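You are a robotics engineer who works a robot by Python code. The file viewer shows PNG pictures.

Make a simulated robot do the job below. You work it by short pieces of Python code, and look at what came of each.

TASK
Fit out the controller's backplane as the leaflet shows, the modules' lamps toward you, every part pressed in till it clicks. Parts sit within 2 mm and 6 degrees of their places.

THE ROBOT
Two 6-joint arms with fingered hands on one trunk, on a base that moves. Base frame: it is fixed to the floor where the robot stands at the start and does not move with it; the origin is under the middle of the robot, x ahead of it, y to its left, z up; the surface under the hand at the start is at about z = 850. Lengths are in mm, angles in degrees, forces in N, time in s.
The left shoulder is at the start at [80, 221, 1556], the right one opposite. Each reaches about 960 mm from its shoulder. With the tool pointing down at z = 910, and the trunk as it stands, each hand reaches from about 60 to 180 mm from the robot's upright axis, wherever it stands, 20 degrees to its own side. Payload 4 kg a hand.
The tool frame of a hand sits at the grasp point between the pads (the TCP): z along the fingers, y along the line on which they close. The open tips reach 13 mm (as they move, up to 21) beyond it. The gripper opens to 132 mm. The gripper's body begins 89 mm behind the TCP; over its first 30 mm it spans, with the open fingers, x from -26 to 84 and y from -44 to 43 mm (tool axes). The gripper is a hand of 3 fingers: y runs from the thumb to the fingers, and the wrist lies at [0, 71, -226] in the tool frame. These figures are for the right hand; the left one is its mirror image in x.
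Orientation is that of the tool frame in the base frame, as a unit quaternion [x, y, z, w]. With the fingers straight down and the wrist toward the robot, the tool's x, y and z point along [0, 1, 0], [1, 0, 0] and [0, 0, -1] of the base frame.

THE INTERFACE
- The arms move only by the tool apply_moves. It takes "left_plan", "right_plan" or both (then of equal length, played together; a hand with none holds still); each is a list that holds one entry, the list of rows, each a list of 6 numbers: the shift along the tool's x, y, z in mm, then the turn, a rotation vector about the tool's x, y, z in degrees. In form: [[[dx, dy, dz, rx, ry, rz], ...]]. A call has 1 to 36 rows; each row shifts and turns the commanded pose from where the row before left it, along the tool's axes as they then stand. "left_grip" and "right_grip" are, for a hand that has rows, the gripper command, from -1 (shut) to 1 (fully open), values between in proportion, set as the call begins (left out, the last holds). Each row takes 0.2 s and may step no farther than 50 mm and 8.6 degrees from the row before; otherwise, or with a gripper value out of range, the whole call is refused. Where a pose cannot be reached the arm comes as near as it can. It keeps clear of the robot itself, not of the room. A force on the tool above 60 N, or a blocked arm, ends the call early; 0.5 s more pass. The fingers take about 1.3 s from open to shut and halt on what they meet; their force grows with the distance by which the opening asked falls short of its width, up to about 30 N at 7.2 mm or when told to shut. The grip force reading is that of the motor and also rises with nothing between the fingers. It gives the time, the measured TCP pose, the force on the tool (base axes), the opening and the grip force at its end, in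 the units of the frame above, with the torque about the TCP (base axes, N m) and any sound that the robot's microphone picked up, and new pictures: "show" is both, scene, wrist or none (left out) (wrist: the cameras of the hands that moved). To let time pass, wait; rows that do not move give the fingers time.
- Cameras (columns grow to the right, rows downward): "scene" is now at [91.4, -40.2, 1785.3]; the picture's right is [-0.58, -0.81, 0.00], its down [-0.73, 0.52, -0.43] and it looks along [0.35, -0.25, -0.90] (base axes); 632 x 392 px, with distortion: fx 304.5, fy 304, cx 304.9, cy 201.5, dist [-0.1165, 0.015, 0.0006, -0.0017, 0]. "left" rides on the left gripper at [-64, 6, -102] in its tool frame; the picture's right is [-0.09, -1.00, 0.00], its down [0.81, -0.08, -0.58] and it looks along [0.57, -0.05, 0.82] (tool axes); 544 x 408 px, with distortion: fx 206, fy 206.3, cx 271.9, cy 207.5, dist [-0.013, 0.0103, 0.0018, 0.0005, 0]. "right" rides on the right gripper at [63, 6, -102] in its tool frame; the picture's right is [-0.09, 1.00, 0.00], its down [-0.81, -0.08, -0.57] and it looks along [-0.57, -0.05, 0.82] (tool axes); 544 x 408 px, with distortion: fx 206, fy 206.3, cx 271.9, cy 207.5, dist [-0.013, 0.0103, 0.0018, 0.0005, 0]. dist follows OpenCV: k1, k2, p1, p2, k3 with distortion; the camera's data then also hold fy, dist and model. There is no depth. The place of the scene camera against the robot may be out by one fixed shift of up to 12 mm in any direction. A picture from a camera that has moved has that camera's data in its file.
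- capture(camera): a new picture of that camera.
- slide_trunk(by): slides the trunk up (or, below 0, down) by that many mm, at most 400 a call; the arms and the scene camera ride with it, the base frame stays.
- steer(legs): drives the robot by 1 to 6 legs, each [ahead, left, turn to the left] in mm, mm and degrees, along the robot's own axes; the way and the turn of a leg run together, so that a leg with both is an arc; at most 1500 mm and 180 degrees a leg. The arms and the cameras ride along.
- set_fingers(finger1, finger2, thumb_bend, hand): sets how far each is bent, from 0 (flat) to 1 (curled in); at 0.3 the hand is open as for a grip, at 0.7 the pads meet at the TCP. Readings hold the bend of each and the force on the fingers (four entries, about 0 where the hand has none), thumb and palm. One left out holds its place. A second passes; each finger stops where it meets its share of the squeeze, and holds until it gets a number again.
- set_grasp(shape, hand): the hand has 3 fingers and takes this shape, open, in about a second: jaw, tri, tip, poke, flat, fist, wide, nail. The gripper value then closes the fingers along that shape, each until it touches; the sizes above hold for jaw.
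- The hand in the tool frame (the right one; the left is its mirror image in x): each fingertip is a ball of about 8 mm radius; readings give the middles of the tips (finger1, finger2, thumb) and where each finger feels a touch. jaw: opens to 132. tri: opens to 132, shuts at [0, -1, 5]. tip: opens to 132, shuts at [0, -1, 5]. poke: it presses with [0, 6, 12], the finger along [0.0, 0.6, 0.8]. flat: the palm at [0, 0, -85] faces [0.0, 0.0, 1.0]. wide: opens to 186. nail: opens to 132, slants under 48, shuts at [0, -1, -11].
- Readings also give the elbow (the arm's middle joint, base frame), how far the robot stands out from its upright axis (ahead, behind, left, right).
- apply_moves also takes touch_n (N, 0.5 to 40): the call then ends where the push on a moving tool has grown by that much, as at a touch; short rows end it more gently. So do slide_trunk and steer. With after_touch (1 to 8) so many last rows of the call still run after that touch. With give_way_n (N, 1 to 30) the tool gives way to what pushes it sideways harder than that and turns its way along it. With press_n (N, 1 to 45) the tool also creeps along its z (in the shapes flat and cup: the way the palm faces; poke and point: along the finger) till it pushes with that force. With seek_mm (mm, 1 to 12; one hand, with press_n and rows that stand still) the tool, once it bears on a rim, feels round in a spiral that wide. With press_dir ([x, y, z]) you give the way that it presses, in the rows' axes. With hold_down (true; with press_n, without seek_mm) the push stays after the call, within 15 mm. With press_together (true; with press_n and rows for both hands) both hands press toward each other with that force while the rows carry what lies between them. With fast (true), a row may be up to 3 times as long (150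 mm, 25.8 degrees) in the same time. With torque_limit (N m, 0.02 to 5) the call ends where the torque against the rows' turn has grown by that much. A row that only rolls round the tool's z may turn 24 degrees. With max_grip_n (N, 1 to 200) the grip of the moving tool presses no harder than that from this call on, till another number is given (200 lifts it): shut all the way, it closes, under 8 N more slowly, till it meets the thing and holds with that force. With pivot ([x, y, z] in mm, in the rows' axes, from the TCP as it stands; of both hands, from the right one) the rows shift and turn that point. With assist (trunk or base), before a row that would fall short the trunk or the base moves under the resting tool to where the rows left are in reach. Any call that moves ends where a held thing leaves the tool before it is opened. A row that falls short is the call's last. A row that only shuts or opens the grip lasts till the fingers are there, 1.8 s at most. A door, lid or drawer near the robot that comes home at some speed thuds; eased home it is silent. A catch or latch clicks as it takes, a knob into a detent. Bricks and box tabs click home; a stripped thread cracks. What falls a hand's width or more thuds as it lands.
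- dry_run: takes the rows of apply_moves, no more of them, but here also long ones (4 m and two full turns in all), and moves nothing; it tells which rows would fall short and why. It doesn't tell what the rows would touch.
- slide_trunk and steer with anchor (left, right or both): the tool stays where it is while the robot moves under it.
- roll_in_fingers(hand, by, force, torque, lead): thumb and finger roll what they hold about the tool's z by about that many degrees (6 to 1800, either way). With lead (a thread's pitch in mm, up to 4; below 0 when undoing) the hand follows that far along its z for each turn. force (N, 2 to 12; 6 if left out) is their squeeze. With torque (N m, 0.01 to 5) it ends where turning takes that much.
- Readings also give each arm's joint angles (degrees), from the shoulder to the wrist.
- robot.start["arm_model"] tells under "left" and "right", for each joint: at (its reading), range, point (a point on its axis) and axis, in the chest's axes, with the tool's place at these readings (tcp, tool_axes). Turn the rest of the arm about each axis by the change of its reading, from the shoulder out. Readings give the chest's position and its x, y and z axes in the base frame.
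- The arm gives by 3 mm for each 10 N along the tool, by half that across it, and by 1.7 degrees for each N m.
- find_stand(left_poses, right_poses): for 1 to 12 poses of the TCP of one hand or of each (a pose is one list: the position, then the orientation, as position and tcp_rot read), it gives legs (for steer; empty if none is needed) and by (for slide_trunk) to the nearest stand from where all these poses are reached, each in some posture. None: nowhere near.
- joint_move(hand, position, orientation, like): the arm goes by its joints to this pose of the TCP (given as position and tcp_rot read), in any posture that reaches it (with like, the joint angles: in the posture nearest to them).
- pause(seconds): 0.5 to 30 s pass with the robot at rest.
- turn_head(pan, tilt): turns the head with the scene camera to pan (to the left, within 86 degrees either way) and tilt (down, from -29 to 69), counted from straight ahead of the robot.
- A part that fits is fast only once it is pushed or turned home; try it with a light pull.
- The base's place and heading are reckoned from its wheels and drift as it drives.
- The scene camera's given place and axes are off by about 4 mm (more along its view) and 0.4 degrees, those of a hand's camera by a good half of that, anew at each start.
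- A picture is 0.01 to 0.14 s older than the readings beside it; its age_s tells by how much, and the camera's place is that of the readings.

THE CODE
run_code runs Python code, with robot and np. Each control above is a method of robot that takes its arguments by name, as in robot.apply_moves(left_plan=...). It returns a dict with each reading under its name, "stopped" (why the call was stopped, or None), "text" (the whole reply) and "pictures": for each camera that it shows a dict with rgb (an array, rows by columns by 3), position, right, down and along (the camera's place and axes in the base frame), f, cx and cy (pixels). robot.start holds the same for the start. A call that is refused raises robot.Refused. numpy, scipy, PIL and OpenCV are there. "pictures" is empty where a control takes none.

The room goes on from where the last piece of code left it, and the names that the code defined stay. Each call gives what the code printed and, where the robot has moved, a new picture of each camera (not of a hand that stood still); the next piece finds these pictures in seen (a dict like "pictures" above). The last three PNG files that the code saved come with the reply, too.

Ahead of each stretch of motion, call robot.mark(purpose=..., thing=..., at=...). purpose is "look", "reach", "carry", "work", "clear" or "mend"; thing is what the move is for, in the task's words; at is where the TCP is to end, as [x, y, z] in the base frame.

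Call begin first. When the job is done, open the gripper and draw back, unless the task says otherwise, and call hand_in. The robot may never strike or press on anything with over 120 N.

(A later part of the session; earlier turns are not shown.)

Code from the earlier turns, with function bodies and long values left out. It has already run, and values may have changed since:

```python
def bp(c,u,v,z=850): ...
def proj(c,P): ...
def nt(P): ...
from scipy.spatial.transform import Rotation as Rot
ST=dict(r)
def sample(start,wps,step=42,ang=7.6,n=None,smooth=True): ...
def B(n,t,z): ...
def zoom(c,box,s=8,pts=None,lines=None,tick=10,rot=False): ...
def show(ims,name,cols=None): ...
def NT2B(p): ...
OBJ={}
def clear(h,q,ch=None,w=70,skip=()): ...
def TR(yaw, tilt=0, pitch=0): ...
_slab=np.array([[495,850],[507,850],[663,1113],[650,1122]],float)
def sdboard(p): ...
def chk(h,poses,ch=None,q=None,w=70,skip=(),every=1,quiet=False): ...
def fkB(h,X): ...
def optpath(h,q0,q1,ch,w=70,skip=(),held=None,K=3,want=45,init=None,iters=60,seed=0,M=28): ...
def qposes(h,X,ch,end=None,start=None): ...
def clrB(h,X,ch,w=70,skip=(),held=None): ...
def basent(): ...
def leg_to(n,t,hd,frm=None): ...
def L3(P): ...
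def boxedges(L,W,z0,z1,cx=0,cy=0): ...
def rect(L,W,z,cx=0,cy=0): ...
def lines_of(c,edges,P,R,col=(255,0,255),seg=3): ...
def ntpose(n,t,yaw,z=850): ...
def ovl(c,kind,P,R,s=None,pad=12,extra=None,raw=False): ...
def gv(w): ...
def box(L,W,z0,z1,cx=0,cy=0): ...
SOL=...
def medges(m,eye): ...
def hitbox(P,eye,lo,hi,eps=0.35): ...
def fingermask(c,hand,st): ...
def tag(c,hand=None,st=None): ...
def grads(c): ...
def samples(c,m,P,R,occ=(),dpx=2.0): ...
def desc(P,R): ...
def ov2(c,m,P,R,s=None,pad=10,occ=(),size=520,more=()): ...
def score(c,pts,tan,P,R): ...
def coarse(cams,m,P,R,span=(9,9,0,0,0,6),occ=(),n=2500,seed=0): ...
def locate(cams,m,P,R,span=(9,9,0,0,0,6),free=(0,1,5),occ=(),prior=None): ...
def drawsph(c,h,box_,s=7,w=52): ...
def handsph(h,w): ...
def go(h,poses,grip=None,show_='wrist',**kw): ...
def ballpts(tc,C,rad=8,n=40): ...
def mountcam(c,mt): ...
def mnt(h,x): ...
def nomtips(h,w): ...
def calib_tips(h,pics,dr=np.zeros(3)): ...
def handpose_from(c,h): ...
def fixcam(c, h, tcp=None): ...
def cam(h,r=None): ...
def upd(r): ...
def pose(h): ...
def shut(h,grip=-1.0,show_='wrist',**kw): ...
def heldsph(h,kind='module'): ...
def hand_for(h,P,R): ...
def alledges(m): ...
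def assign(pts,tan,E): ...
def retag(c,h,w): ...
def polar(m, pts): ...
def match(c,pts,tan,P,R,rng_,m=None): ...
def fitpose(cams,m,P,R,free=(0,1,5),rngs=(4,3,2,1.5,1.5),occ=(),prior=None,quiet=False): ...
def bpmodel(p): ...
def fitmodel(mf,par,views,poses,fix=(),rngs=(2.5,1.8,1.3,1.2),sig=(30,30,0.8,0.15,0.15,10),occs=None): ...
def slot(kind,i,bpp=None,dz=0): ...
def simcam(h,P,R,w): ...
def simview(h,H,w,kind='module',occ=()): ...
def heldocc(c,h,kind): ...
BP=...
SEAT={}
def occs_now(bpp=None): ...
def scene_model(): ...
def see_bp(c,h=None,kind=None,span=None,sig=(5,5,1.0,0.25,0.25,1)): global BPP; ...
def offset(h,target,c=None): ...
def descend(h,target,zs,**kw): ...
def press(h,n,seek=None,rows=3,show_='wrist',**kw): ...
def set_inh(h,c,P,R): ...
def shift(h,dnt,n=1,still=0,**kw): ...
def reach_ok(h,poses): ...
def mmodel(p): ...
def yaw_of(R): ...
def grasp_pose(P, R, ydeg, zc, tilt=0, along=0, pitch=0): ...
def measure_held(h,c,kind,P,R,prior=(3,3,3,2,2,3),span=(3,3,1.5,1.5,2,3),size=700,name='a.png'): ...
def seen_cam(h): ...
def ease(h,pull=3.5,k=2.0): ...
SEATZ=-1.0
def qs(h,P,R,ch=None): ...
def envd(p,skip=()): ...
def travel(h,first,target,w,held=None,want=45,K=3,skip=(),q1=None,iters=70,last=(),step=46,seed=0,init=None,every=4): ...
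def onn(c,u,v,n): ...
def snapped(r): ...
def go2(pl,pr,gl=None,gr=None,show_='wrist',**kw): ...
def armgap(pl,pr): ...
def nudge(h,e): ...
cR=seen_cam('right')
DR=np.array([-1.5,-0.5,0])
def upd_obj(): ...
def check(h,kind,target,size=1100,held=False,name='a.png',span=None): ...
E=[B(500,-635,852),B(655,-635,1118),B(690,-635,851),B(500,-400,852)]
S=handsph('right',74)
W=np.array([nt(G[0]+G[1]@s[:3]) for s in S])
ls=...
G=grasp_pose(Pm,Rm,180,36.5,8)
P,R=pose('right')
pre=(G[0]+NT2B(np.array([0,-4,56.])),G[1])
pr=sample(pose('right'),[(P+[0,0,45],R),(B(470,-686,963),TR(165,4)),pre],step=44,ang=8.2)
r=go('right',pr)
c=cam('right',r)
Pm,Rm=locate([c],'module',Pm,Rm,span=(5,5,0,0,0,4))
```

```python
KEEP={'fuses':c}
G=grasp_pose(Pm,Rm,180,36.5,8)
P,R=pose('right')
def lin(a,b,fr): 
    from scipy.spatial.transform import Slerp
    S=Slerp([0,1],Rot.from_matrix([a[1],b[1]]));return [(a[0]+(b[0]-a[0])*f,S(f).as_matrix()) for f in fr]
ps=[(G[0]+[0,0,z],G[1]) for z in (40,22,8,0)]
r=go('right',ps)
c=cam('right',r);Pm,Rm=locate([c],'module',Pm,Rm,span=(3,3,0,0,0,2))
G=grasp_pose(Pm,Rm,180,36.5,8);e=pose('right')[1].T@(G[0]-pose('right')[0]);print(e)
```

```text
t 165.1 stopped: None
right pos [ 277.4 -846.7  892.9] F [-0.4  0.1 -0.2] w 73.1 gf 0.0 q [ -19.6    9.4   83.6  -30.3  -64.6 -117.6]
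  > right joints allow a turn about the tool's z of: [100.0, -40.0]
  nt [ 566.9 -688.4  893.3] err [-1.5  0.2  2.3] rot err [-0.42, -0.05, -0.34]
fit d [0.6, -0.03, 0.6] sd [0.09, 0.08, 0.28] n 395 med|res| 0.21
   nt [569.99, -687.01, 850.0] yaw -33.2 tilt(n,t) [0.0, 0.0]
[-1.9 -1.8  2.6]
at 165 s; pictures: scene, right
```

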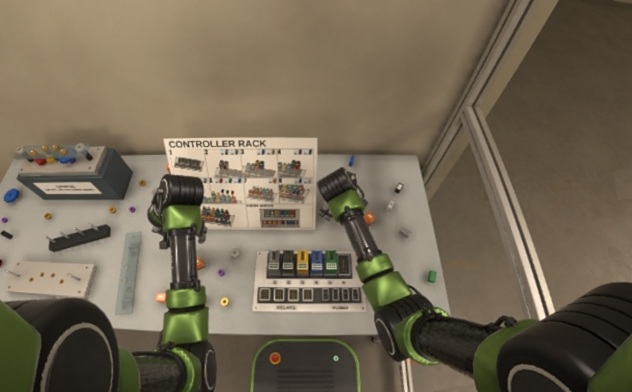

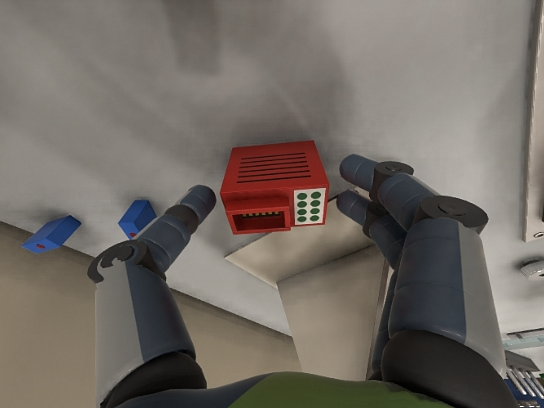

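```python
P,R=pose('right');r=go('right',[(P+R@(e*0.75),R)],show_='none')
r=shut('right');c=cam('right',r)
Pm,Rm=measure_held('right',c,'module',Pm,Rm)
T=hand_for('right',*slot('m',6,dz=76));P,R=pose('right')
pr=sample(pose('right'),[(P+NT2B(np.array([0,-3,25.])),R),(B(500,-705,965),TR(160,8)),T],step=44,ang=8.2)
chk('right',pr,w=56,skip=('red',))
```

```text
t 165.7 stopped: None
right pos [ 280.  -847.8  888.7] F [ 0.4 -0.1 -1.3] w 73.1 gf 0.0 q [ -19.6    9.7   82.7  -30.5  -64.1 -117.3]
  > right joints allow a turn about the tool's z of: [100.0, -40.0]
  nt [ 568.8 -688.2  888.7] err [-0.1 -0.4 -2.8] rot err [0.05, -0.02, -0.01]
t 168.1 stopped: None
right pos [ 280.2 -847.6  889.1] F [ 0.2 -0.7  0.4] w 50.7 gf 30.3 q [ -19.6    9.7   82.8  -30.5  -64.1 -117.3]
  > right joints allow a turn about the tool's z of: [100.0, -40.0]
  tips [[12.0, 33.8, 5.3], [-12.4, 34.2, 4.7], [0.8, -32.6, 2.9]] ff [15.3, 15.3, 0.0, 0.1, 30.6, 0.1] T [-0.01, 0.01, 0.0] nt [ 568.8 -688.6  890.2]
fit d [0.27, -0.37, 0.89, 0.56, -0.34, -0.1] sd [0.21, 0.15, 0.16, 0.17, 0.26, 0.29] n 422 med|res| 0.16
   nt [568.5, -688.33, 852.9] yaw -34.0 tilt(n,t) [-1.6, 0.5]
  inh [ 4.9  0.6 37. ]
0 [ 563.5 -692.9  928.1] [ -18.5    9.    89.6  -27.1  -67.8 -124.3] e0.0 18 finger-board
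1 [ 532.7 -699.2  952.3] [ -17.9    4.    99.8  -22.6  -69.8 -132.8] e0.0 45 finger-board
2 [ 495.7 -705.6  966. ] [ -17.4   -1.6  108.4  -18.2  -70.5 -140.3] e0.0 58 finger-green
3 [ 456.6 -709.5  973.3] [ -17.2   -7.1  115.5  -13.7  -70.6 -147.5] e0.0 41 finger-green
4 [ 416.8 -711.1  977.8] [ -17.6  -12.7  121.5   -9.9  -70.3 -153.4] e0.0 42 finger-green
5 [ 376.8 -711.2  979.4] [ -18.6  -18.4  126.5   -6.7  -69.3 -158.3] e0.0 45 finger-green
worst (17.9, 'finger-board', 0) max e 0.0 min margin 8
at 168 s; pictures: scene, right, a.png
```

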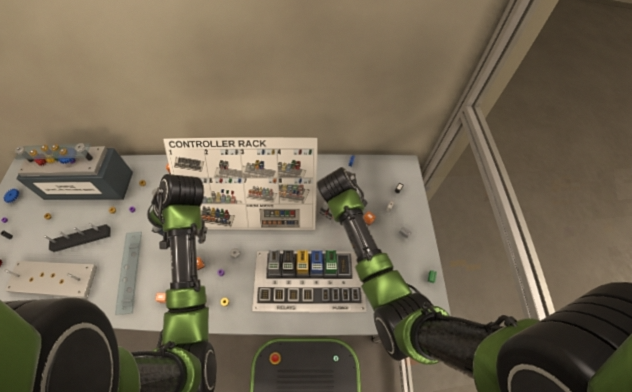

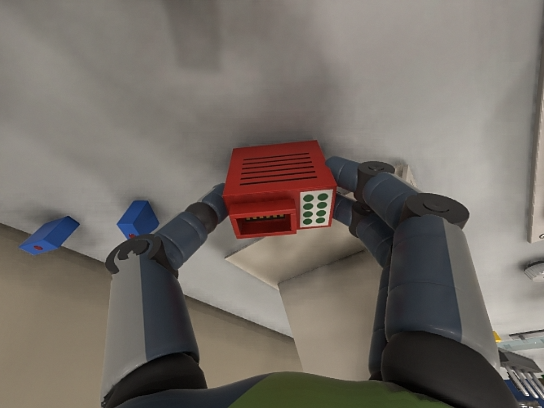

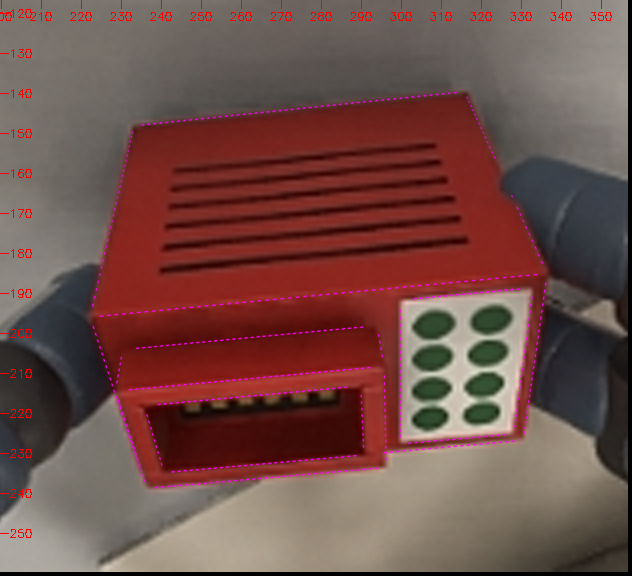

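```python
del OBJ['red']
robot.mark(purpose='carry',thing='red module',at=L3(hand_for('right',*slot('m',6))[0]))
T=hand_for('right',*slot('m',6,dz=66));P,R=pose('right')
pr=sample(pose('right'),[(P+NT2B(np.array([0,-3,25.])),R),(B(500,-708,958),TR(160,8)),T],step=44,ang=8.2)
r=go('right',pr)
c=check('right','module',lambda:slot('m',6),held=True)
```

```text
t 169.8 stopped: None
right pos [  90.3 -801.7  967.6] F [-0.3  0.1 -0.3] w 50.7 gf 29.9 q [ -18.6  -19.5  125.9   -6.4  -67.4 -158.3]
  > right joints allow a turn about the tool's z of: [80.0, -10.0]
  nt [ 375.5 -713.8  969. ] err [-1.4 -2.6 -0.4] rot err [0.17, -0.02, 0.27]
fit d [-0.25, -0.14, 0.03, 0.09, 0.5, 0.69] sd [0.19, 0.16, 0.17, 0.16, 0.25, 0.29] n 419 med|res| 0.11
  inh [ 5.2  0.5 37.1]
fit d [0.1, -0.04, 0.01, -0.08, -0.16, -0.03] sd [0.1, 0.08, 0.14, 0.07, 0.11, 0.05] n 1482 med|res| 0.19
  bp nt [377.67, -611.28, 850.51] yaw -0.3 tilt(n,t) [-0.2, 0.1]
  part - seat: d [-2.64, -2.97, 65.83] rot [0.09, -0.22, 0.11]
  seen part - seat: [-2.64, -2.97, 65.83] [0.09, -0.22, 0.11]
at 170 s; pictures: scene, right, a.png
```

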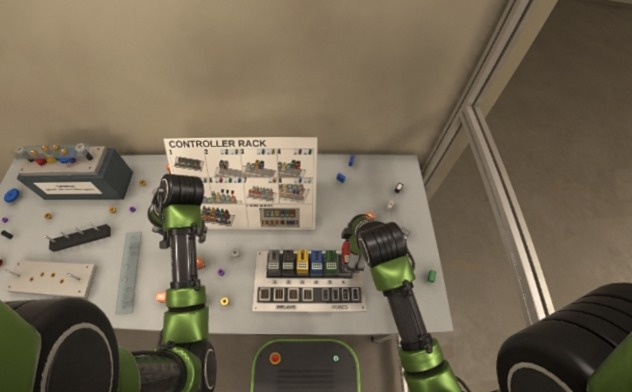

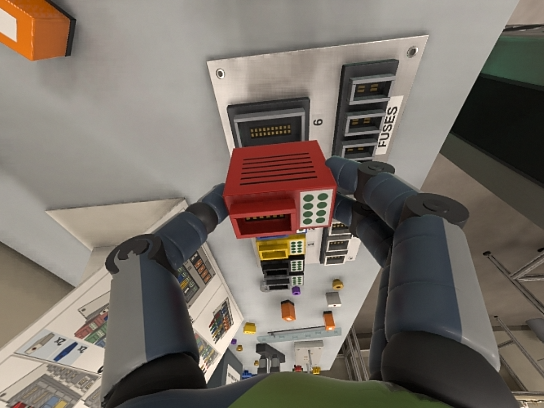

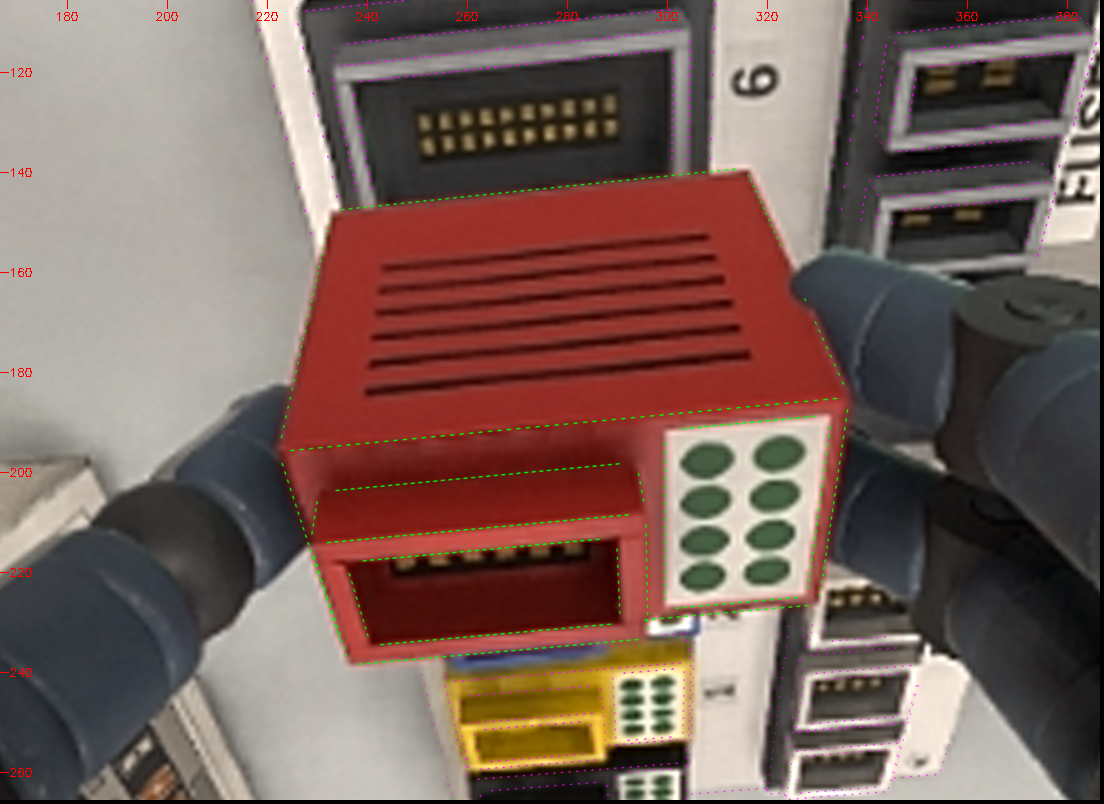

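```python
r=descend('right',slot('m',6),[54,40,27,16])
c=check('right','module',lambda:slot('m',6))
```

```text
t 171.2 stopped: None
right pos [  95.7 -800.2  921. ] F [ 0.3  0.2 -0.3] w 50.7 gf 30.0 q [ -18.8  -19.4  117.8   -7.   -59.6 -157. ]
  > right joints allow a turn about the tool's z of: [90.0, -10.0]
  nt [ 379.9 -710.1  921.2] err [1.5 0.8 2.1] rot err [0.12, -0.06, 0.11]
fit d [0.05, -0.05, 0.09, 0.05, 0.04, 0.01] sd [0.2, 0.15, 0.17, 0.16, 0.25, 0.28] n 419 med|res| 0.11
fit d [0.15, -0.2, 0.34, -0.17, -0.19, 0.01] sd [0.08, 0.07, 0.1, 0.05, 0.07, 0.04] n 1852 med|res| 0.20
  bp nt [377.06, -610.12, 850.84] yaw -0.3 tilt(n,t) [-0.2, 0.2]
  part - seat: d [2.05, -0.34, 17.56] rot [0.21, -0.04, 0.05]
  seen part - seat: [2.1, -0.39, 17.66] [0.26, -0.0, 0.05]
at 171 s; pictures: scene, right, a.png
```

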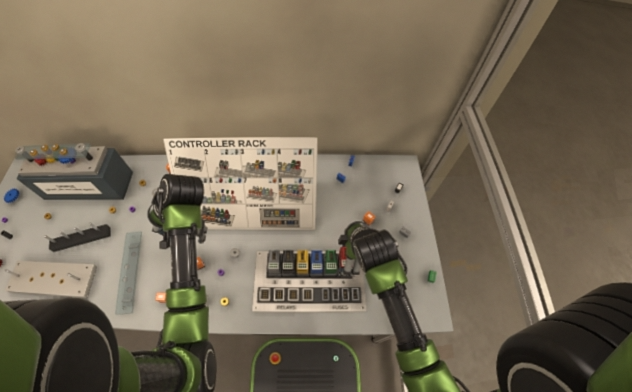

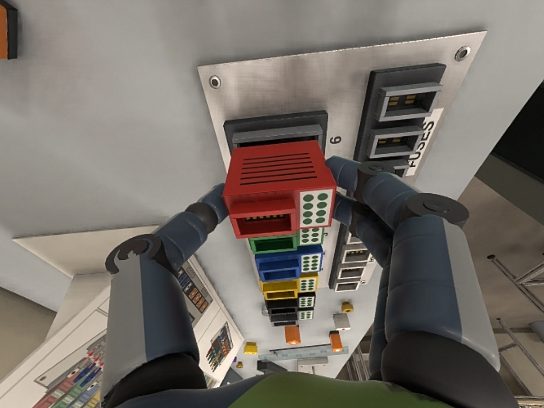

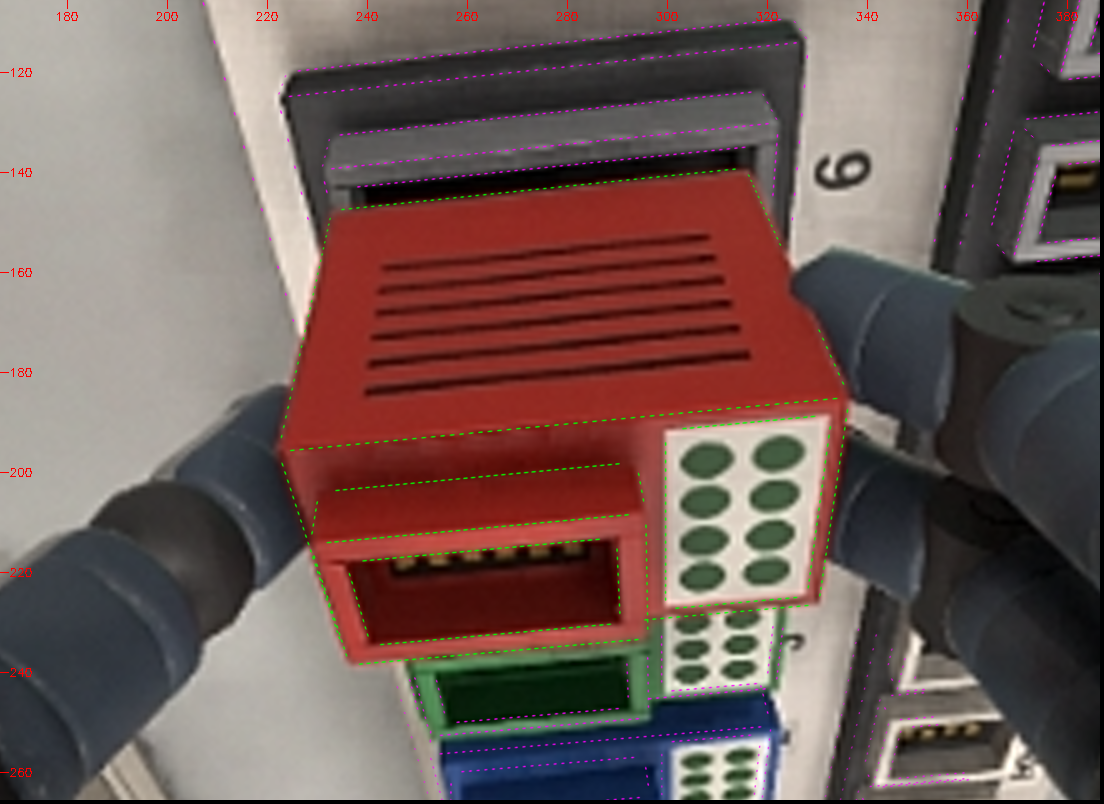

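```python
r=descend('right',slot('m',6),[16.5,15,13,11,9,7,5,3,1],touch_n=8)
c=check('right','module',lambda:slot('m',6))
```

```text
t 173.7 stopped: stopped in row 9 (right hand): the force on the tool changed by as much as was asked; the commanded pose now lies on the row's line, as far along as the tool got
right pos [  94.6 -798.9  907.9] F [-0.9 -0.2  0.6] w 50.7 gf 30.1 q [ -19.6  -19.6  115.9   -8.1  -57.9 -155.9]
  > right joints allow a turn about the tool's z of: [90.0, -10.0]
  > stopped in row 9 (right hand): the force on the tool changed by as much as was asked; the commanded pose now lies on the row's line, as far along as the tool got
  nt [ 377.8 -710.   908. ] err [-0.2 -0.3  3.3] rot err [-0.32, 0.14, -0.01]
fit d [0.05, -0.59, 0.3, -0.13, -0.03, 0.02] sd [0.25, 0.17, 0.17, 0.17, 0.3, 0.31] n 423 med|res| 0.15
fit d [0.26, -0.17, 0.27, -0.16, -0.38, -0.05] sd [0.07, 0.06, 0.08, 0.04, 0.06, 0.03] n 1953 med|res| 0.19
  bp nt [377.08, -611.19, 850.77] yaw -0.3 tilt(n,t) [-0.4, 0.2]
  part - seat: d [-0.1, 0.52, 4.4] rot [-0.33, 0.32, 0.06]
  seen part - seat: [-0.05, -0.06, 4.7] [-0.46, 0.29, 0.09]
at 174 s; pictures: scene, right, a.png
```

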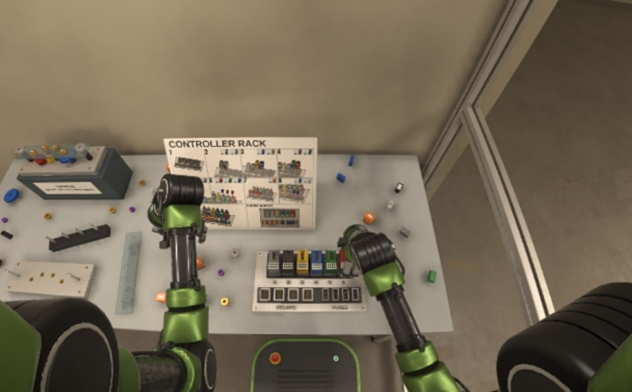

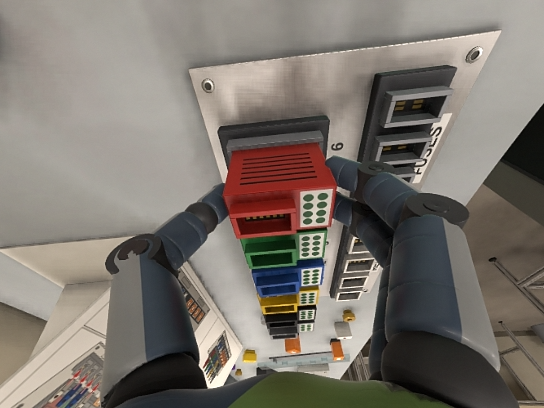

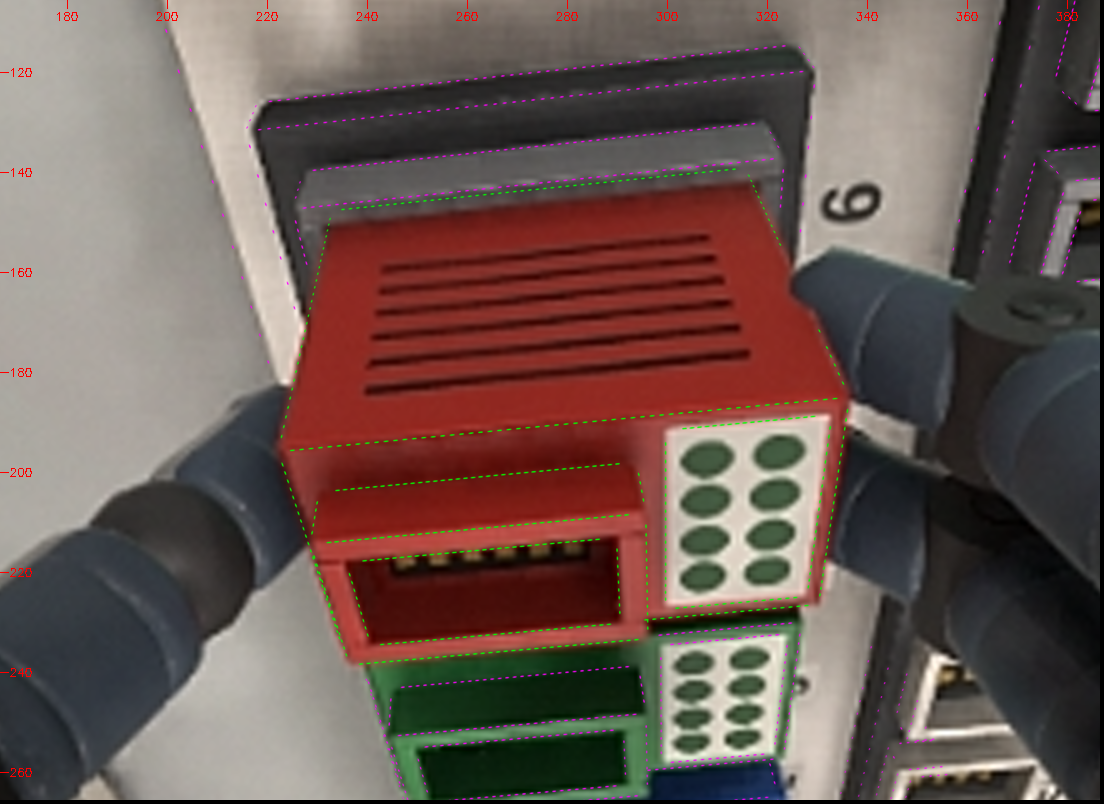

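```python
robot.mark(purpose='work',thing='red module',at=L3(hand_for('right',*slot('m',6,dz=-1))[0]))
r=press('right',28,rows=7);print(snapped(r))
c=check('right','module',lambda:slot('m',6),name=None)
if snapped(r):
    r2=ease('right',3.5,1.95)
    if ST['right_force'][2]<-1.5:
        robot.mark(purpose='clear',thing='red module',at=L3(pose('right')[0]+[0,0,50]))
        r=shut('right',gv(74))
        SEAT['red']=('module',np.array([0,-100,BP['ms_h']+SEATZ]));upd_obj()
```

```text
t 175.3 stopped: None
right pos [  94.4 -798.6  900.7] F [-3.6 -1.4 25.2] w 51.2 gf 30.4 q [ -19.3  -19.3  114.2   -8.   -56.2 -155.9]
  > right joints allow a turn about the tool's z of: [90.0, -10.0]
  > heard: snap
  moved [ 0.5  1.3 -7.2] T [0.13, 0.17, 0.0] [('left_mean force', [-0.02, 0.06, 0.09]), ('right_mean force', [-2.27, 0.09, 14.98])]
True
fit d [-0.78, -0.07, 1.64, 0.34, 0.15, 0.02] sd [0.22, 0.32, 0.16, 0.29, 0.27, 0.32] n 427 med|res| 0.11
fit d [0.15, -0.07, 0.15, -0.07, -0.27, -0.04] sd [0.07, 0.06, 0.07, 0.04, 0.06, 0.03] n 2004 med|res| 0.21
  bp nt [376.67, -610.02, 850.65] yaw -0.3 tilt(n,t) [-0.3, 0.1]
  part - seat: d [0.87, 0.83, -2.53] rot [-0.18, -0.1, 0.1]
  seen part - seat: [0.08, 0.77, -0.88] [0.16, 0.06, 0.13]
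t 176.2 stopped: None
right pos [  95.2 -799.   902. ] F [ 1.5 -1.  -5.3] w 51.4 gf 30.1 q [ -19.6  -19.6  115.1   -8.3  -57.  -155.7]
  > right joints allow a turn about the tool's z of: [90.0, -10.0]
  nt [ 378.9 -709.8  902. ] err [  0.7  -1.1 -13.5] rot err [-0.02, 0.32, -0.03]
t 178.2 stopped: None
right pos [  95.3 -798.8  901.8] F [ 0.5 -0.4  0.1] w 73.2 gf 0.1 q [ -19.6  -19.5  114.9   -8.3  -56.9 -155.6]
  > right joints allow a turn about the tool's z of: [90.0, -10.0]
  tips [[12.1, 43.8, 5.1], [-12.4, 44.0, 4.6], [0.4, -45.9, 4.3]] ff [0.0, 0.0, 0.0, 0.0, 0.0, 0.0] T [0.01, -0.01, 0.03] nt [ 378.5 -709.4  902.5]
at 178 s; pictures: scene, right
```

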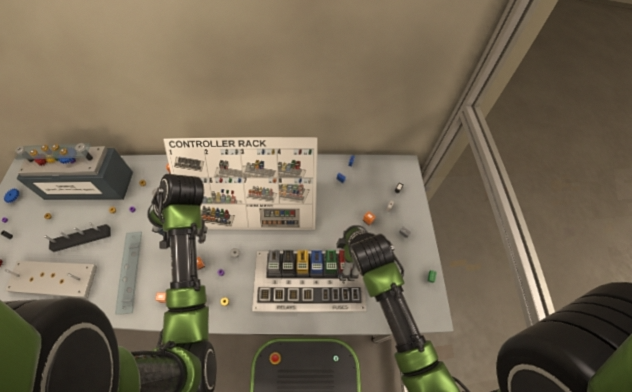

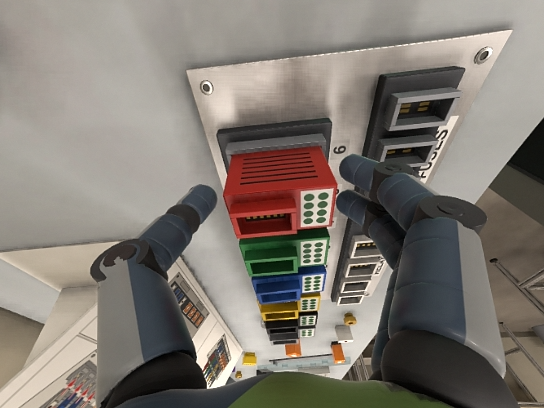

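```python
robot.mark(purpose='reach',thing='yellow plug',at=L3(B(490,-147,868)))
r=upd(robot.set_grasp(shape='tip',hand='left'));print(r['text'])
rl=robot.capture(camera='left');cL2=cam('left',dict(ST,pictures=rl['pictures']))
show([zoom(cL2,(0,0,544,408),2,tick=50)],'b.png')
ims=[]
for nm,(u,v) in dict(green=(260,25),grey=(197,168),black=(119,225),relay=(229,241),fuse=(199,294)).items():
    print(nm,nt(bp(cR,u,v,865)));ims.append(zoom(cR,(u-28,v-26,u+28,v+26),7))
show(ims,'a.png',cols=3)
```

```text
clock: 179.1
left_position: [294.9, -403.4, 975.5]
left_tcp_rot: [0.983, -0.185, -0.002, 0.0]
left_force: [-0.4, -0.5, 0.1]
left_wrist_torque: [0.01, 0.0, 0.04]
left_grip_width: 130.6
left_gripper_force: 0.0
left_shape: tip
left_bend: [0.3, 0.31, 0.31]
left_finger forces: [0.0, 0.0, 0.0, 0.0, 0.0, 0.0]
left_fingertips: [[-11.9, 74.0, 5.7], [11.9, 73.4, 5.2], [0.3, -75.3, 4.3]]
left_joint angles: [6.8, -3.5, 0.0, 113.0, -40.5, -100.8, -107.7]
left_elbow: [-56.7, -381.6, 1122.7]
right_position: [95.1, -798.8, 901.7]
right_tcp_rot: [-0.561, 0.825, 0.046, 0.045]
right_force: [-0.6, 0.4, -0.5]
right_wrist_torque: [-0.01, 0.0, -0.01]
right_grip_width: 73.5
right_gripper_force: 0.1
right_shape: jaw
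right_bend: [0.48, 0.48, 0.48]
right_finger forces: [0.1, 0.0, 0.0, 0.0, 0.0, 0.0]
right_fingertips: [[11.8, 45.4, 5.1], [-12.1, 45.7, 4.4], [0.4, -45.9, 4.3]]
right_joint angles: [-19.6, -19.5, 0.0, 114.8, -8.3, -56.9, -155.6]
right_elbow: [-323.5, -788.4, 1131.7]
trunk travel left (down, up): [-753.0, 87.0]
robot x, y, heading: [-222.6, -557.4, -21.8]
stands out: [478.0, 290.0, 419.0, 314.0]
chest position: [-224.1, -557.0, 1499.5]
chest axes: [[0.9302, -0.3669, -0.0012], [0.3669, 0.9302, -0.0002], [0.0012, -0.0003, 1.0]]
head pan, tilt: [-0.1, 60.0]
green [ 337. -974.  865.]
grey [ 483.5 -913.5  865. ]
black [ 649.4 -919.3  865. ]
relay [ 537.3 -796.6  865. ]
fuse [ 687.8 -722.8  865. ]
at 179 s; pictures: scene, left, b.png, a.png
```

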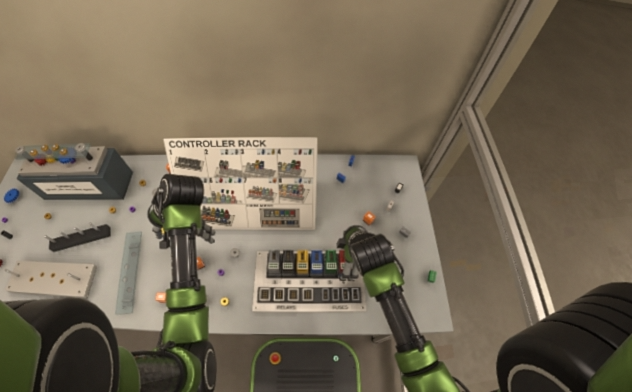

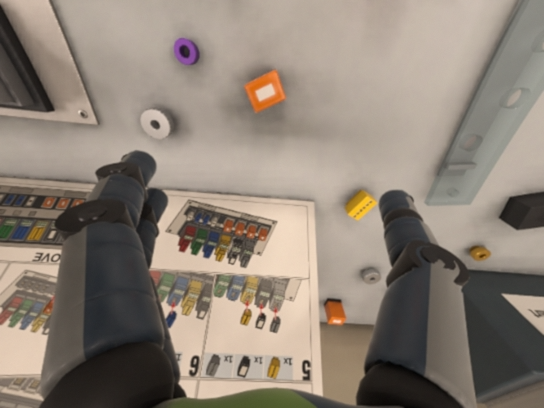

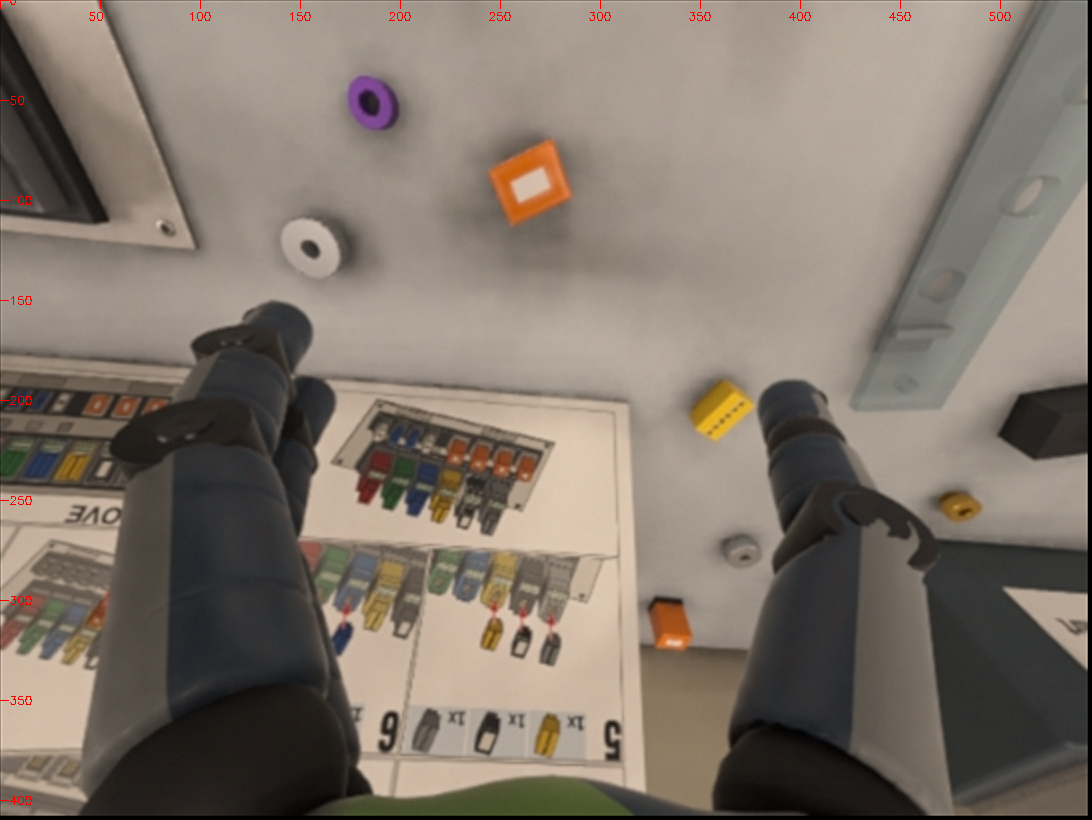

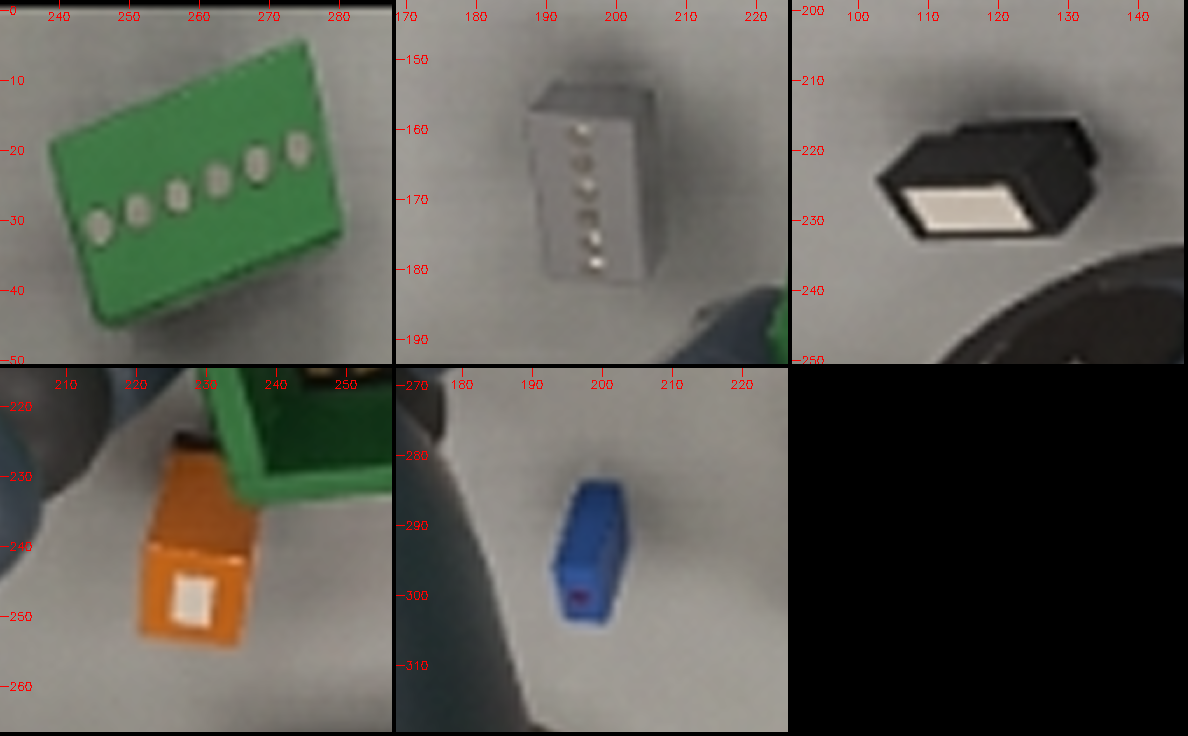

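```python
def best_yaw(cams,kind,n,t,span=8):
    out=[]
    for y0 in range(0,180,30):
        P,R=coarse(cams,kind,*ntpose(n,t,y0),span=(span,span,0,0,0,16),n=500)
        s=sum(score(c,*samples(c,SOL[kind],P,R,(),2.5),P,R) for c in cams);out.append((s,P,R))
    s,P,R=max(out,key=lambda a:a[0]);P,R=fitpose(cams,kind,P,R,(0,1,5),(2,1.5,1.2));print(desc(P,R));return P,R
PL={}
PL['grey']=best_yaw([cR],'plug',486,-913);PL['black']=best_yaw([cR],'plug',650,-918);PL['green']=best_yaw([cR],'plug',339,-973);PL['yellow']=best_yaw([cL2],'plug',490,-147)
show([ov2(c_,'plug',*PL[k],size=480) for k,c_ in (('grey',cR),('black',cR),('green',cR),('yellow',cL2))],'a.png',cols=2)
```

```text
fit d [-0.02, -0.18, 0.55] sd [0.4, 0.31, 1.72] n 67 med|res| 0.10
nt [483.11, -913.01, 850.0] yaw 47.4 tilt(n,t) [0.0, 0.0]
fit d [-0.01, 1.38, 4.21] sd [0.56, 0.46, 2.3] n 69 med|res| 0.13
nt [649.85, -919.35, 850.0] yaw 149.0 tilt(n,t) [0.0, 0.0]
fit d [0.26, -0.02, 0.63] sd [0.27, 0.17, 1.04] n 71 med|res| 0.30
nt [337.35, -973.32, 850.0] yaw 161.0 tilt(n,t) [0.0, 0.0]
fit d [0.47, 0.06, 0.29] sd [0.42, 0.32, 1.77] n 77 med|res| 0.20
nt [490.48, -153.16, 850.0] yaw 152.5 tilt(n,t) [0.0, 0.0]
at 179 s; pictures: a.png
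```

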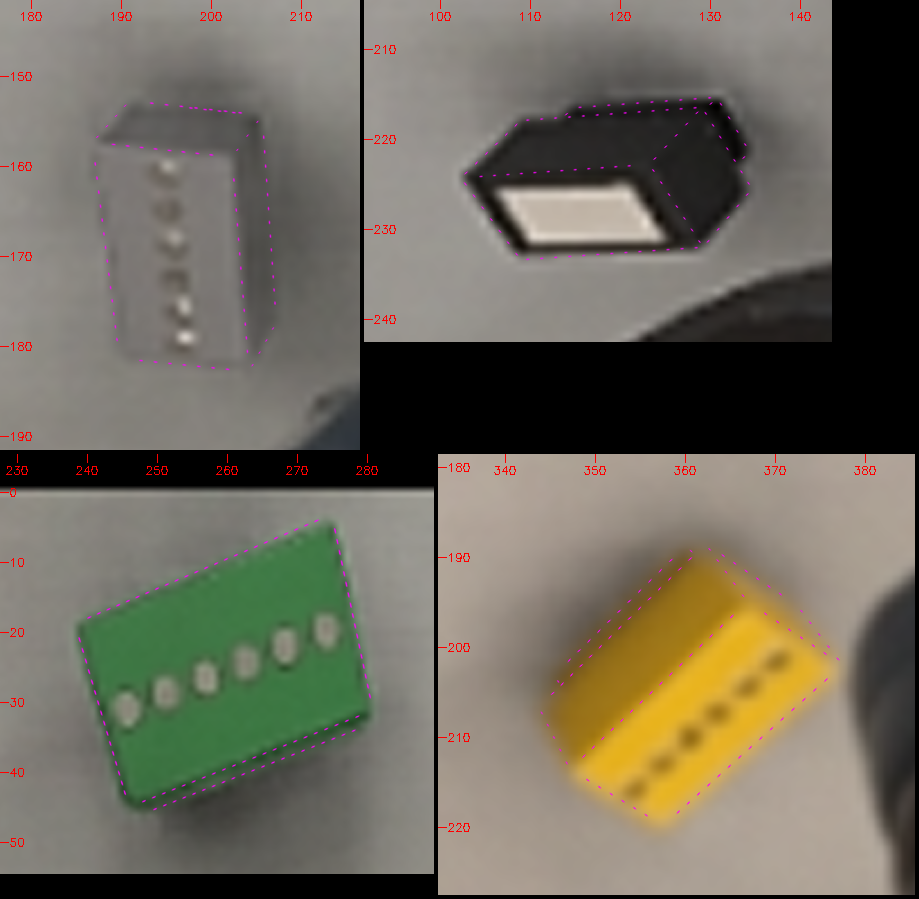

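```python
for k in ('grey','black','green','yellow'):
    p=nt(PL[k][0]);OBJ['p'+k]=(p[0],p[1],yaw_of(PL[k][1]),32,18,23)
def opts(h,k,P,R,zc,tilts=(0,),pitches=(0,),yds=(0,180),w=50,up=45,ch=None):
    for yd in yds:
        for tilt in tilts:
            for pitch in pitches:
                G=grasp_pose(P,R,yd,zc,tilt,0,pitch);q=qs(h,*G,ch);q2=qs(h,G[0]+[0,0,up],G[1],ch)
                if q: print(k,'yd',yd,'tilt',tilt,'pitch',pitch,q[0],'%.0f %s'%clear(h,q[0],ch,w=w,skip=(k,)),'| up',q2[0][4].round() if q2 else None)
opts('right','pgrey',*PL['grey'],15,tilts=(0,10,-10),pitches=(0,-8))
opts('right','pblack',*PL['black'],15,tilts=(0,10,-10))
opts('right','pgreen',*PL['green'],15,tilts=(0,-10,-20),yds=(0,180,-90))
opts('left','pyellow',*PL['yellow'],15,tilts=(0,10,-10),pitches=(0,-8))
for h in ('left','right'):
    for i in (1,3,6):
        P,R=slot('m',i);print(h,i,qs(h,P+R@[9,0,90],TR(180)))
```

```text
pgrey yd 0 tilt 0 pitch 0 [   4.7   13.4   74.5  -33.1 -111.6  -58.2] 31 finger-table | up None
pgrey yd 0 tilt 0 pitch -8 [   8.    10.1   80.3  -27.3 -107.8  -60.1] 27 finger-table | up -115.0
pgrey yd 0 tilt 10 pitch 0 [   1.5    8.4   80.6  -37.  -108.   -51.2] 29 finger-table | up -114.0
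pgrey yd 0 tilt 10 pitch -8 [   4.8    4.8   86.3  -31.5 -103.   -53.5] 27 finger-table | up -109.0
pgrey yd 0 tilt -10 pitch 0 [   7.5   19.2   65.7  -29.6 -114.2  -64. ] 29 finger-table | up None
pgrey yd 0 tilt -10 pitch -8 [  10.8   16.    71.7  -23.7 -111.7  -65.5] 27 finger-table | up None
pgrey yd 180 tilt 0 pitch 0 [ 21.2   2.1  88.8  37.9 -77.4 107.2] 29 wrist-fence | up -83.0
pgrey yd 180 tilt 0 pitch -8 [ 16.9   4.   87.8  29.2 -78.6 113. ] 27 finger-table | up -85.0
pgrey yd 180 tilt 10 pitch 0 [ 23.1   8.1  81.   40.8 -84.4 110.6] 3 wrist-fence | up -90.0
pgrey yd 180 tilt 10 pitch -8 [ 19.2  10.1  79.7  33.1 -85.7 114.8] 24 wrist-fence | up -92.0
pgrey yd 180 tilt -10 pitch 0 [ 18.9  -3.5  94.4  35.2 -68.6 103.3] 29 finger-table | up -75.0
pgrey yd 180 tilt -10 pitch -8 [ 14.2  -1.6  93.7  25.1 -69.6 111.3] 27 finger-table | up -76.0
pblack yd 0 tilt 0 pitch 0 [   6.6   24.5   58.3  -21.   -47.5 -146.4] 5 finger-fw2 | up -55.0
pblack yd 0 tilt 10 pitch 0 [  10.7   21.7   62.1   -8.   -43.4 -152.4] 6 finger-fw2 | up -52.0
pblack yd 0 tilt -10 pitch 0 [   2.7   28.6   51.2  -32.7  -51.  -141.2] 3 finger-fw2 | up -59.0
pgreen yd 0 tilt 0 pitch 0 [ 32.4 -21.4 110.6  11.2 -50.7 162.3] -7 cam-fence | up -58.0
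pgreen yd 0 tilt -20 pitch 0 [  13.3  -21.9  108.7  -25.1  -49.2 -171.8] 27 finger-table | up None
pgreen yd -90 tilt 0 pitch 0 [ 16.1 -11.6 102.8 -40.  -92.8 -88.8] 17 finger-fence | up -98.0
pgreen yd -90 tilt -10 pitch 0 [  16.4   -5.5   96.5  -40.3 -100.   -95.3] 14 finger-fence | up -106.0
pgreen yd -90 tilt -20 pitch 0 [  16.6    0.6   88.2  -41.1 -105.8 -100.8] 11 finger-fence | up -111.0
pyellow yd 0 tilt 0 pitch 0 [ 36.1   9.6  79.8  36.9 -72.8 110.7] 12 finger-board | up -79.0
pyellow yd 0 tilt 0 pitch -8 [ 32.4  12.   77.8  28.3 -74.4 116.4] 8 finger-board | up -81.0
pyellow yd 0 tilt 10 pitch 0 [ 33.6   4.   86.1  33.2 -64.7 107.9] 3 finger-board | up -71.0
pyellow yd 0 tilt 10 pitch -8 [ 29.6   6.4  84.5  23.2 -66.5 115.6] 1 finger-board | up -73.0
pyellow yd 0 tilt -10 pitch 0 [ 38.3  15.8  70.8  40.6 -79.1 112.9] 20 finger-board | up -85.0
pyellow yd 0 tilt -10 pitch -8 [ 34.9  18.3  68.4  32.9 -80.6 117.1] 16 finger-board | up -87.0
pyellow yd 180 tilt 0 pitch 0 [  22.    23.7   59.7  -31.1 -109.2  -52.9] 3 finger-board | up None
pyellow yd 180 tilt 0 pitch -8 [  24.9   19.4   67.4  -25.9 -106.2  -55.2] 8 finger-board | up -113.0
pyellow yd 180 tilt 10 pitch 0 [  24.8   30.7   47.7  -26.9 -109.9  -57.7] 11 finger-board | up None
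pyellow yd 180 tilt 10 pitch -8 [  27.6   26.    56.7  -21.6 -108.5  -59.9] 13 finger-board | up None
pyellow yd 180 tilt -10 pitch 0 [  19.    18.2   67.4  -35.6 -106.9  -46.6] -4 finger-board | up -113.0
pyellow yd 180 tilt -10 pitch -8 [  21.8   13.9   74.6  -30.7 -102.5  -49.2] 3 finger-board | up -109.0
left 1 [array([ -27.8,  -15.3,  120.4,  -18.8,  -69.8, -151.1])]
left 3 [array([ -40.5,   -8.2,  114.2,  -25.6,  -75.2, -139.6])]
left 6 [array([ -53.3,    5.1,   99.9,  -31.6,  -80.2, -127.9])]
right 1 [array([ -51.8,    3. ,  102.3,  -30.7,  -79.5, -129.8])]
right 3 [array([ -43.4,   -6. ,  112. ,  -26.8,  -76.2, -137.4])]
right 6 [array([ -24.5,  -16.5,  121.5,  -16.4,  -68.5, -154.7])]
at 179 s; pictures: none, as the robot has not moved
```

```python
G=grasp_pose(*PL['grey'],0,15,10,0,-2);G2=grasp_pose(*PL['grey'],0,15,10,0,-7);pre=(G2[0]+[0,0,38],G2[1])
P,R=pose('right')
up=(P+NT2B(np.array([0,-6,42.])),R)
pr=sample(pose('right'),[up,(B(420,-820,950),TR(120,10,-3)),(pre[0]+[0,0,14],TR(62,10,-7)),pre],step=44,ang=8.3)
chk('right',pr,w=74,skip=('red',),every=2);print(len(pr),reach_ok('right',pr))
```

```text
0 [ 378.8 -715.9  943.7] [ -17.6  -18.8  121.1   -6.2  -63.8 -158.7] e0.0 20 finger-green
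2 [ 387.3 -737.5  947.3] [ -16.3  -18.6  121.5  -15.4  -66.9 -142.7] e0.0 26 finger-green
4 [ 399.4 -768.1  949.2] [ -12.8  -17.4  120.9  -22.1  -71.4 -129.9] e0.0 44 finger-green
6 [ 412.5 -801.2  949.9] [  -8.8  -15.2  119.3  -27.3  -76.9 -118.6] e0.0 60 finger-bpl
8 [ 425.7 -832.   949.5] [  -5.   -12.2  116.7  -31.4  -83.4 -107.7] e0.0 64 finger-bpl
10 [ 447.5 -866.9  943.9] [ -0.4  -7.2 111.3 -33.9 -89.3 -97.6] e0.0 56 finger-pgrey
12 [ 470.2 -897.7  934.1] [  3.3  -1.6 104.1 -35.3 -95.2 -86.3] e0.0 47 finger-pgrey
14 [ 482.  -912.7  922.6] [   4.8    2.6   97.7  -35.1 -102.   -72.9] e0.0 39 finger-pgrey
16 [ 482.2 -912.9  907.4] [   4.4    5.    92.3  -33.2 -109.   -56.8] e0.0 29 finger-pgrey
worst (19.8, 'finger-green', 0) max e 0.0 min margin 1
17 True
at 179 s; pictures: scene
```

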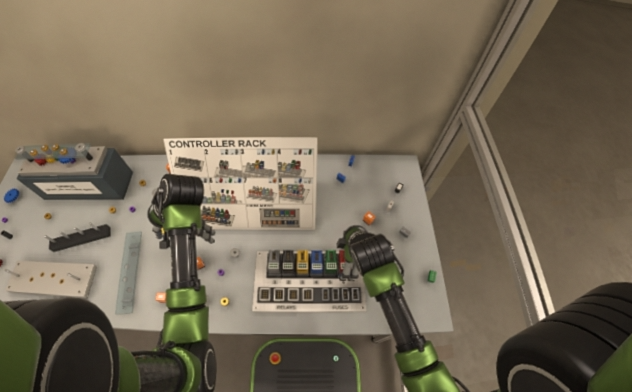

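```python
up=(P+NT2B(np.array([0,-7,48.])),R)
pr=sample(pose('right'),[up,(B(420,-820,952),TR(120,10,-3)),(pre[0]+[0,0,14],TR(62,10,-7)),pre],step=46,ang=8.3)
chk('right',pr,w=74,quiet=True)
robot.mark(purpose='reach',thing='grey plug',at=L3(G[0]))
r=go('right',pr)
c=cam('right',r);KEEP['grey1']=c
Pp,Rp=locate([c],'plug',*PL['grey'],span=(5,5,0,0,0,5))
show([ov2(c,'plug',Pp,Rp,size=700)],'a.png')
```

```text
worst (13.7, 'finger-red', 0) max e 0.0 min margin 1
t 183.0 stopped: None
right pos [  116.6 -1025.6   909.2] F [-0.3 -0.9 -0.4] w 73.7 gf 0.0 q [   4.3    3.9   94.1  -33.6 -109.5  -56.9]
  > right joints allow a turn about the tool's z of: [10.0, -110.0]
  nt [ 481.7 -913.8  908.9] err [-0.5 -0.9  1.5] rot err [-0.24, -0.06, -0.17]
fit d [-0.04, 0.2, -0.36] sd [0.26, 0.16, 0.95] n 101 med|res| 0.18
   nt [483.01, -911.94, 850.0] yaw 48.1 tilt(n,t) [0.0, 0.0]
at 183 s; pictures: scene, right, a.png
```

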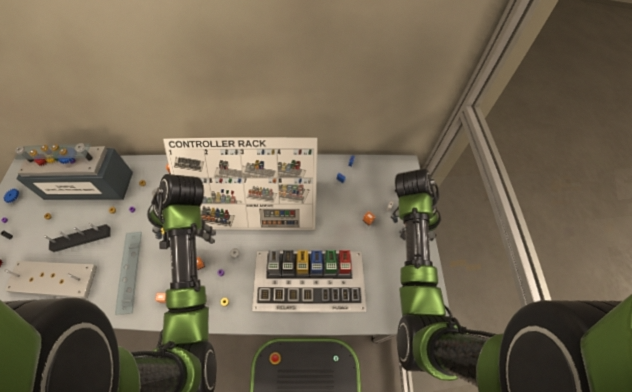

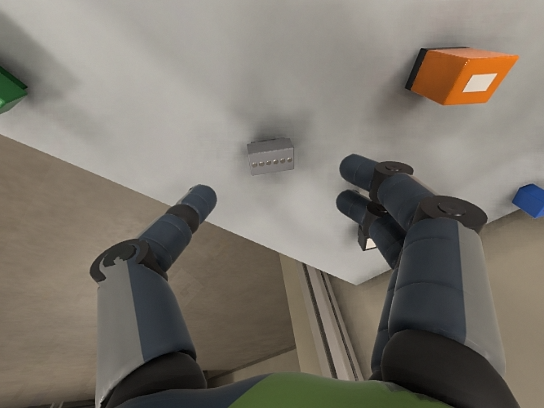

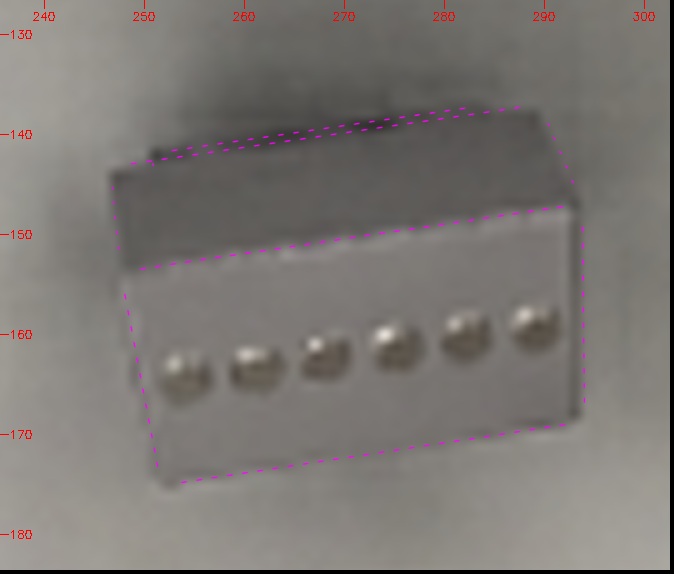

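```python
G=grasp_pose(Pp,Rp,0,15,10,0,-2);P,R=pose('right')
ps=[(G[0]+[0,0,z],l[1]) for z,l in zip((28,16,6,0),lin((P,R),G,(0.3,0.6,0.9,1)))]
r=go('right',ps,grip=48)
c=cam('right',r);KEEP['grey2']=c;Pp,Rp=locate([c],'plug',Pp,Rp,span=(3,3,0,0,0,2))
G=grasp_pose(Pp,Rp,0,15,10,0,-2);e=pose('right')[1].T@(G[0]-pose('right')[0]);print(e,ST['right_fingertips'])
show([ov2(c,'plug',Pp,Rp,size=700,pad=40)],'a.png')
```

```text
t 184.4 stopped: None
right pos [  117.7 -1022.1   870.9] F [-0.5  0.3 -0.4] w 47.3 gf 0.1 q [   2.     6.3   84.   -35.9 -107.   -52.8]
  > right joints allow a turn about the tool's z of: [20.0, -110.0]
  nt [ 481.2 -909.8  870.8] err [-1.1  1.8  1.4] rot err [0.16, 0.25, 0.16]
fit d [-0.09, -0.07, 0.21] sd [0.24, 0.13, 0.97] n 119 med|res| 0.19
   nt [485.05, -910.46, 850.0] yaw 47.1 tilt(n,t) [0.0, 0.0]
[-2.3  1.8  1.8] [[12.3, 31.2, 4.7], [-12.2, 32.2, 5.0], [-0.1, -34.3, 5.1]]
at 184 s; pictures: scene, right, a.png
```

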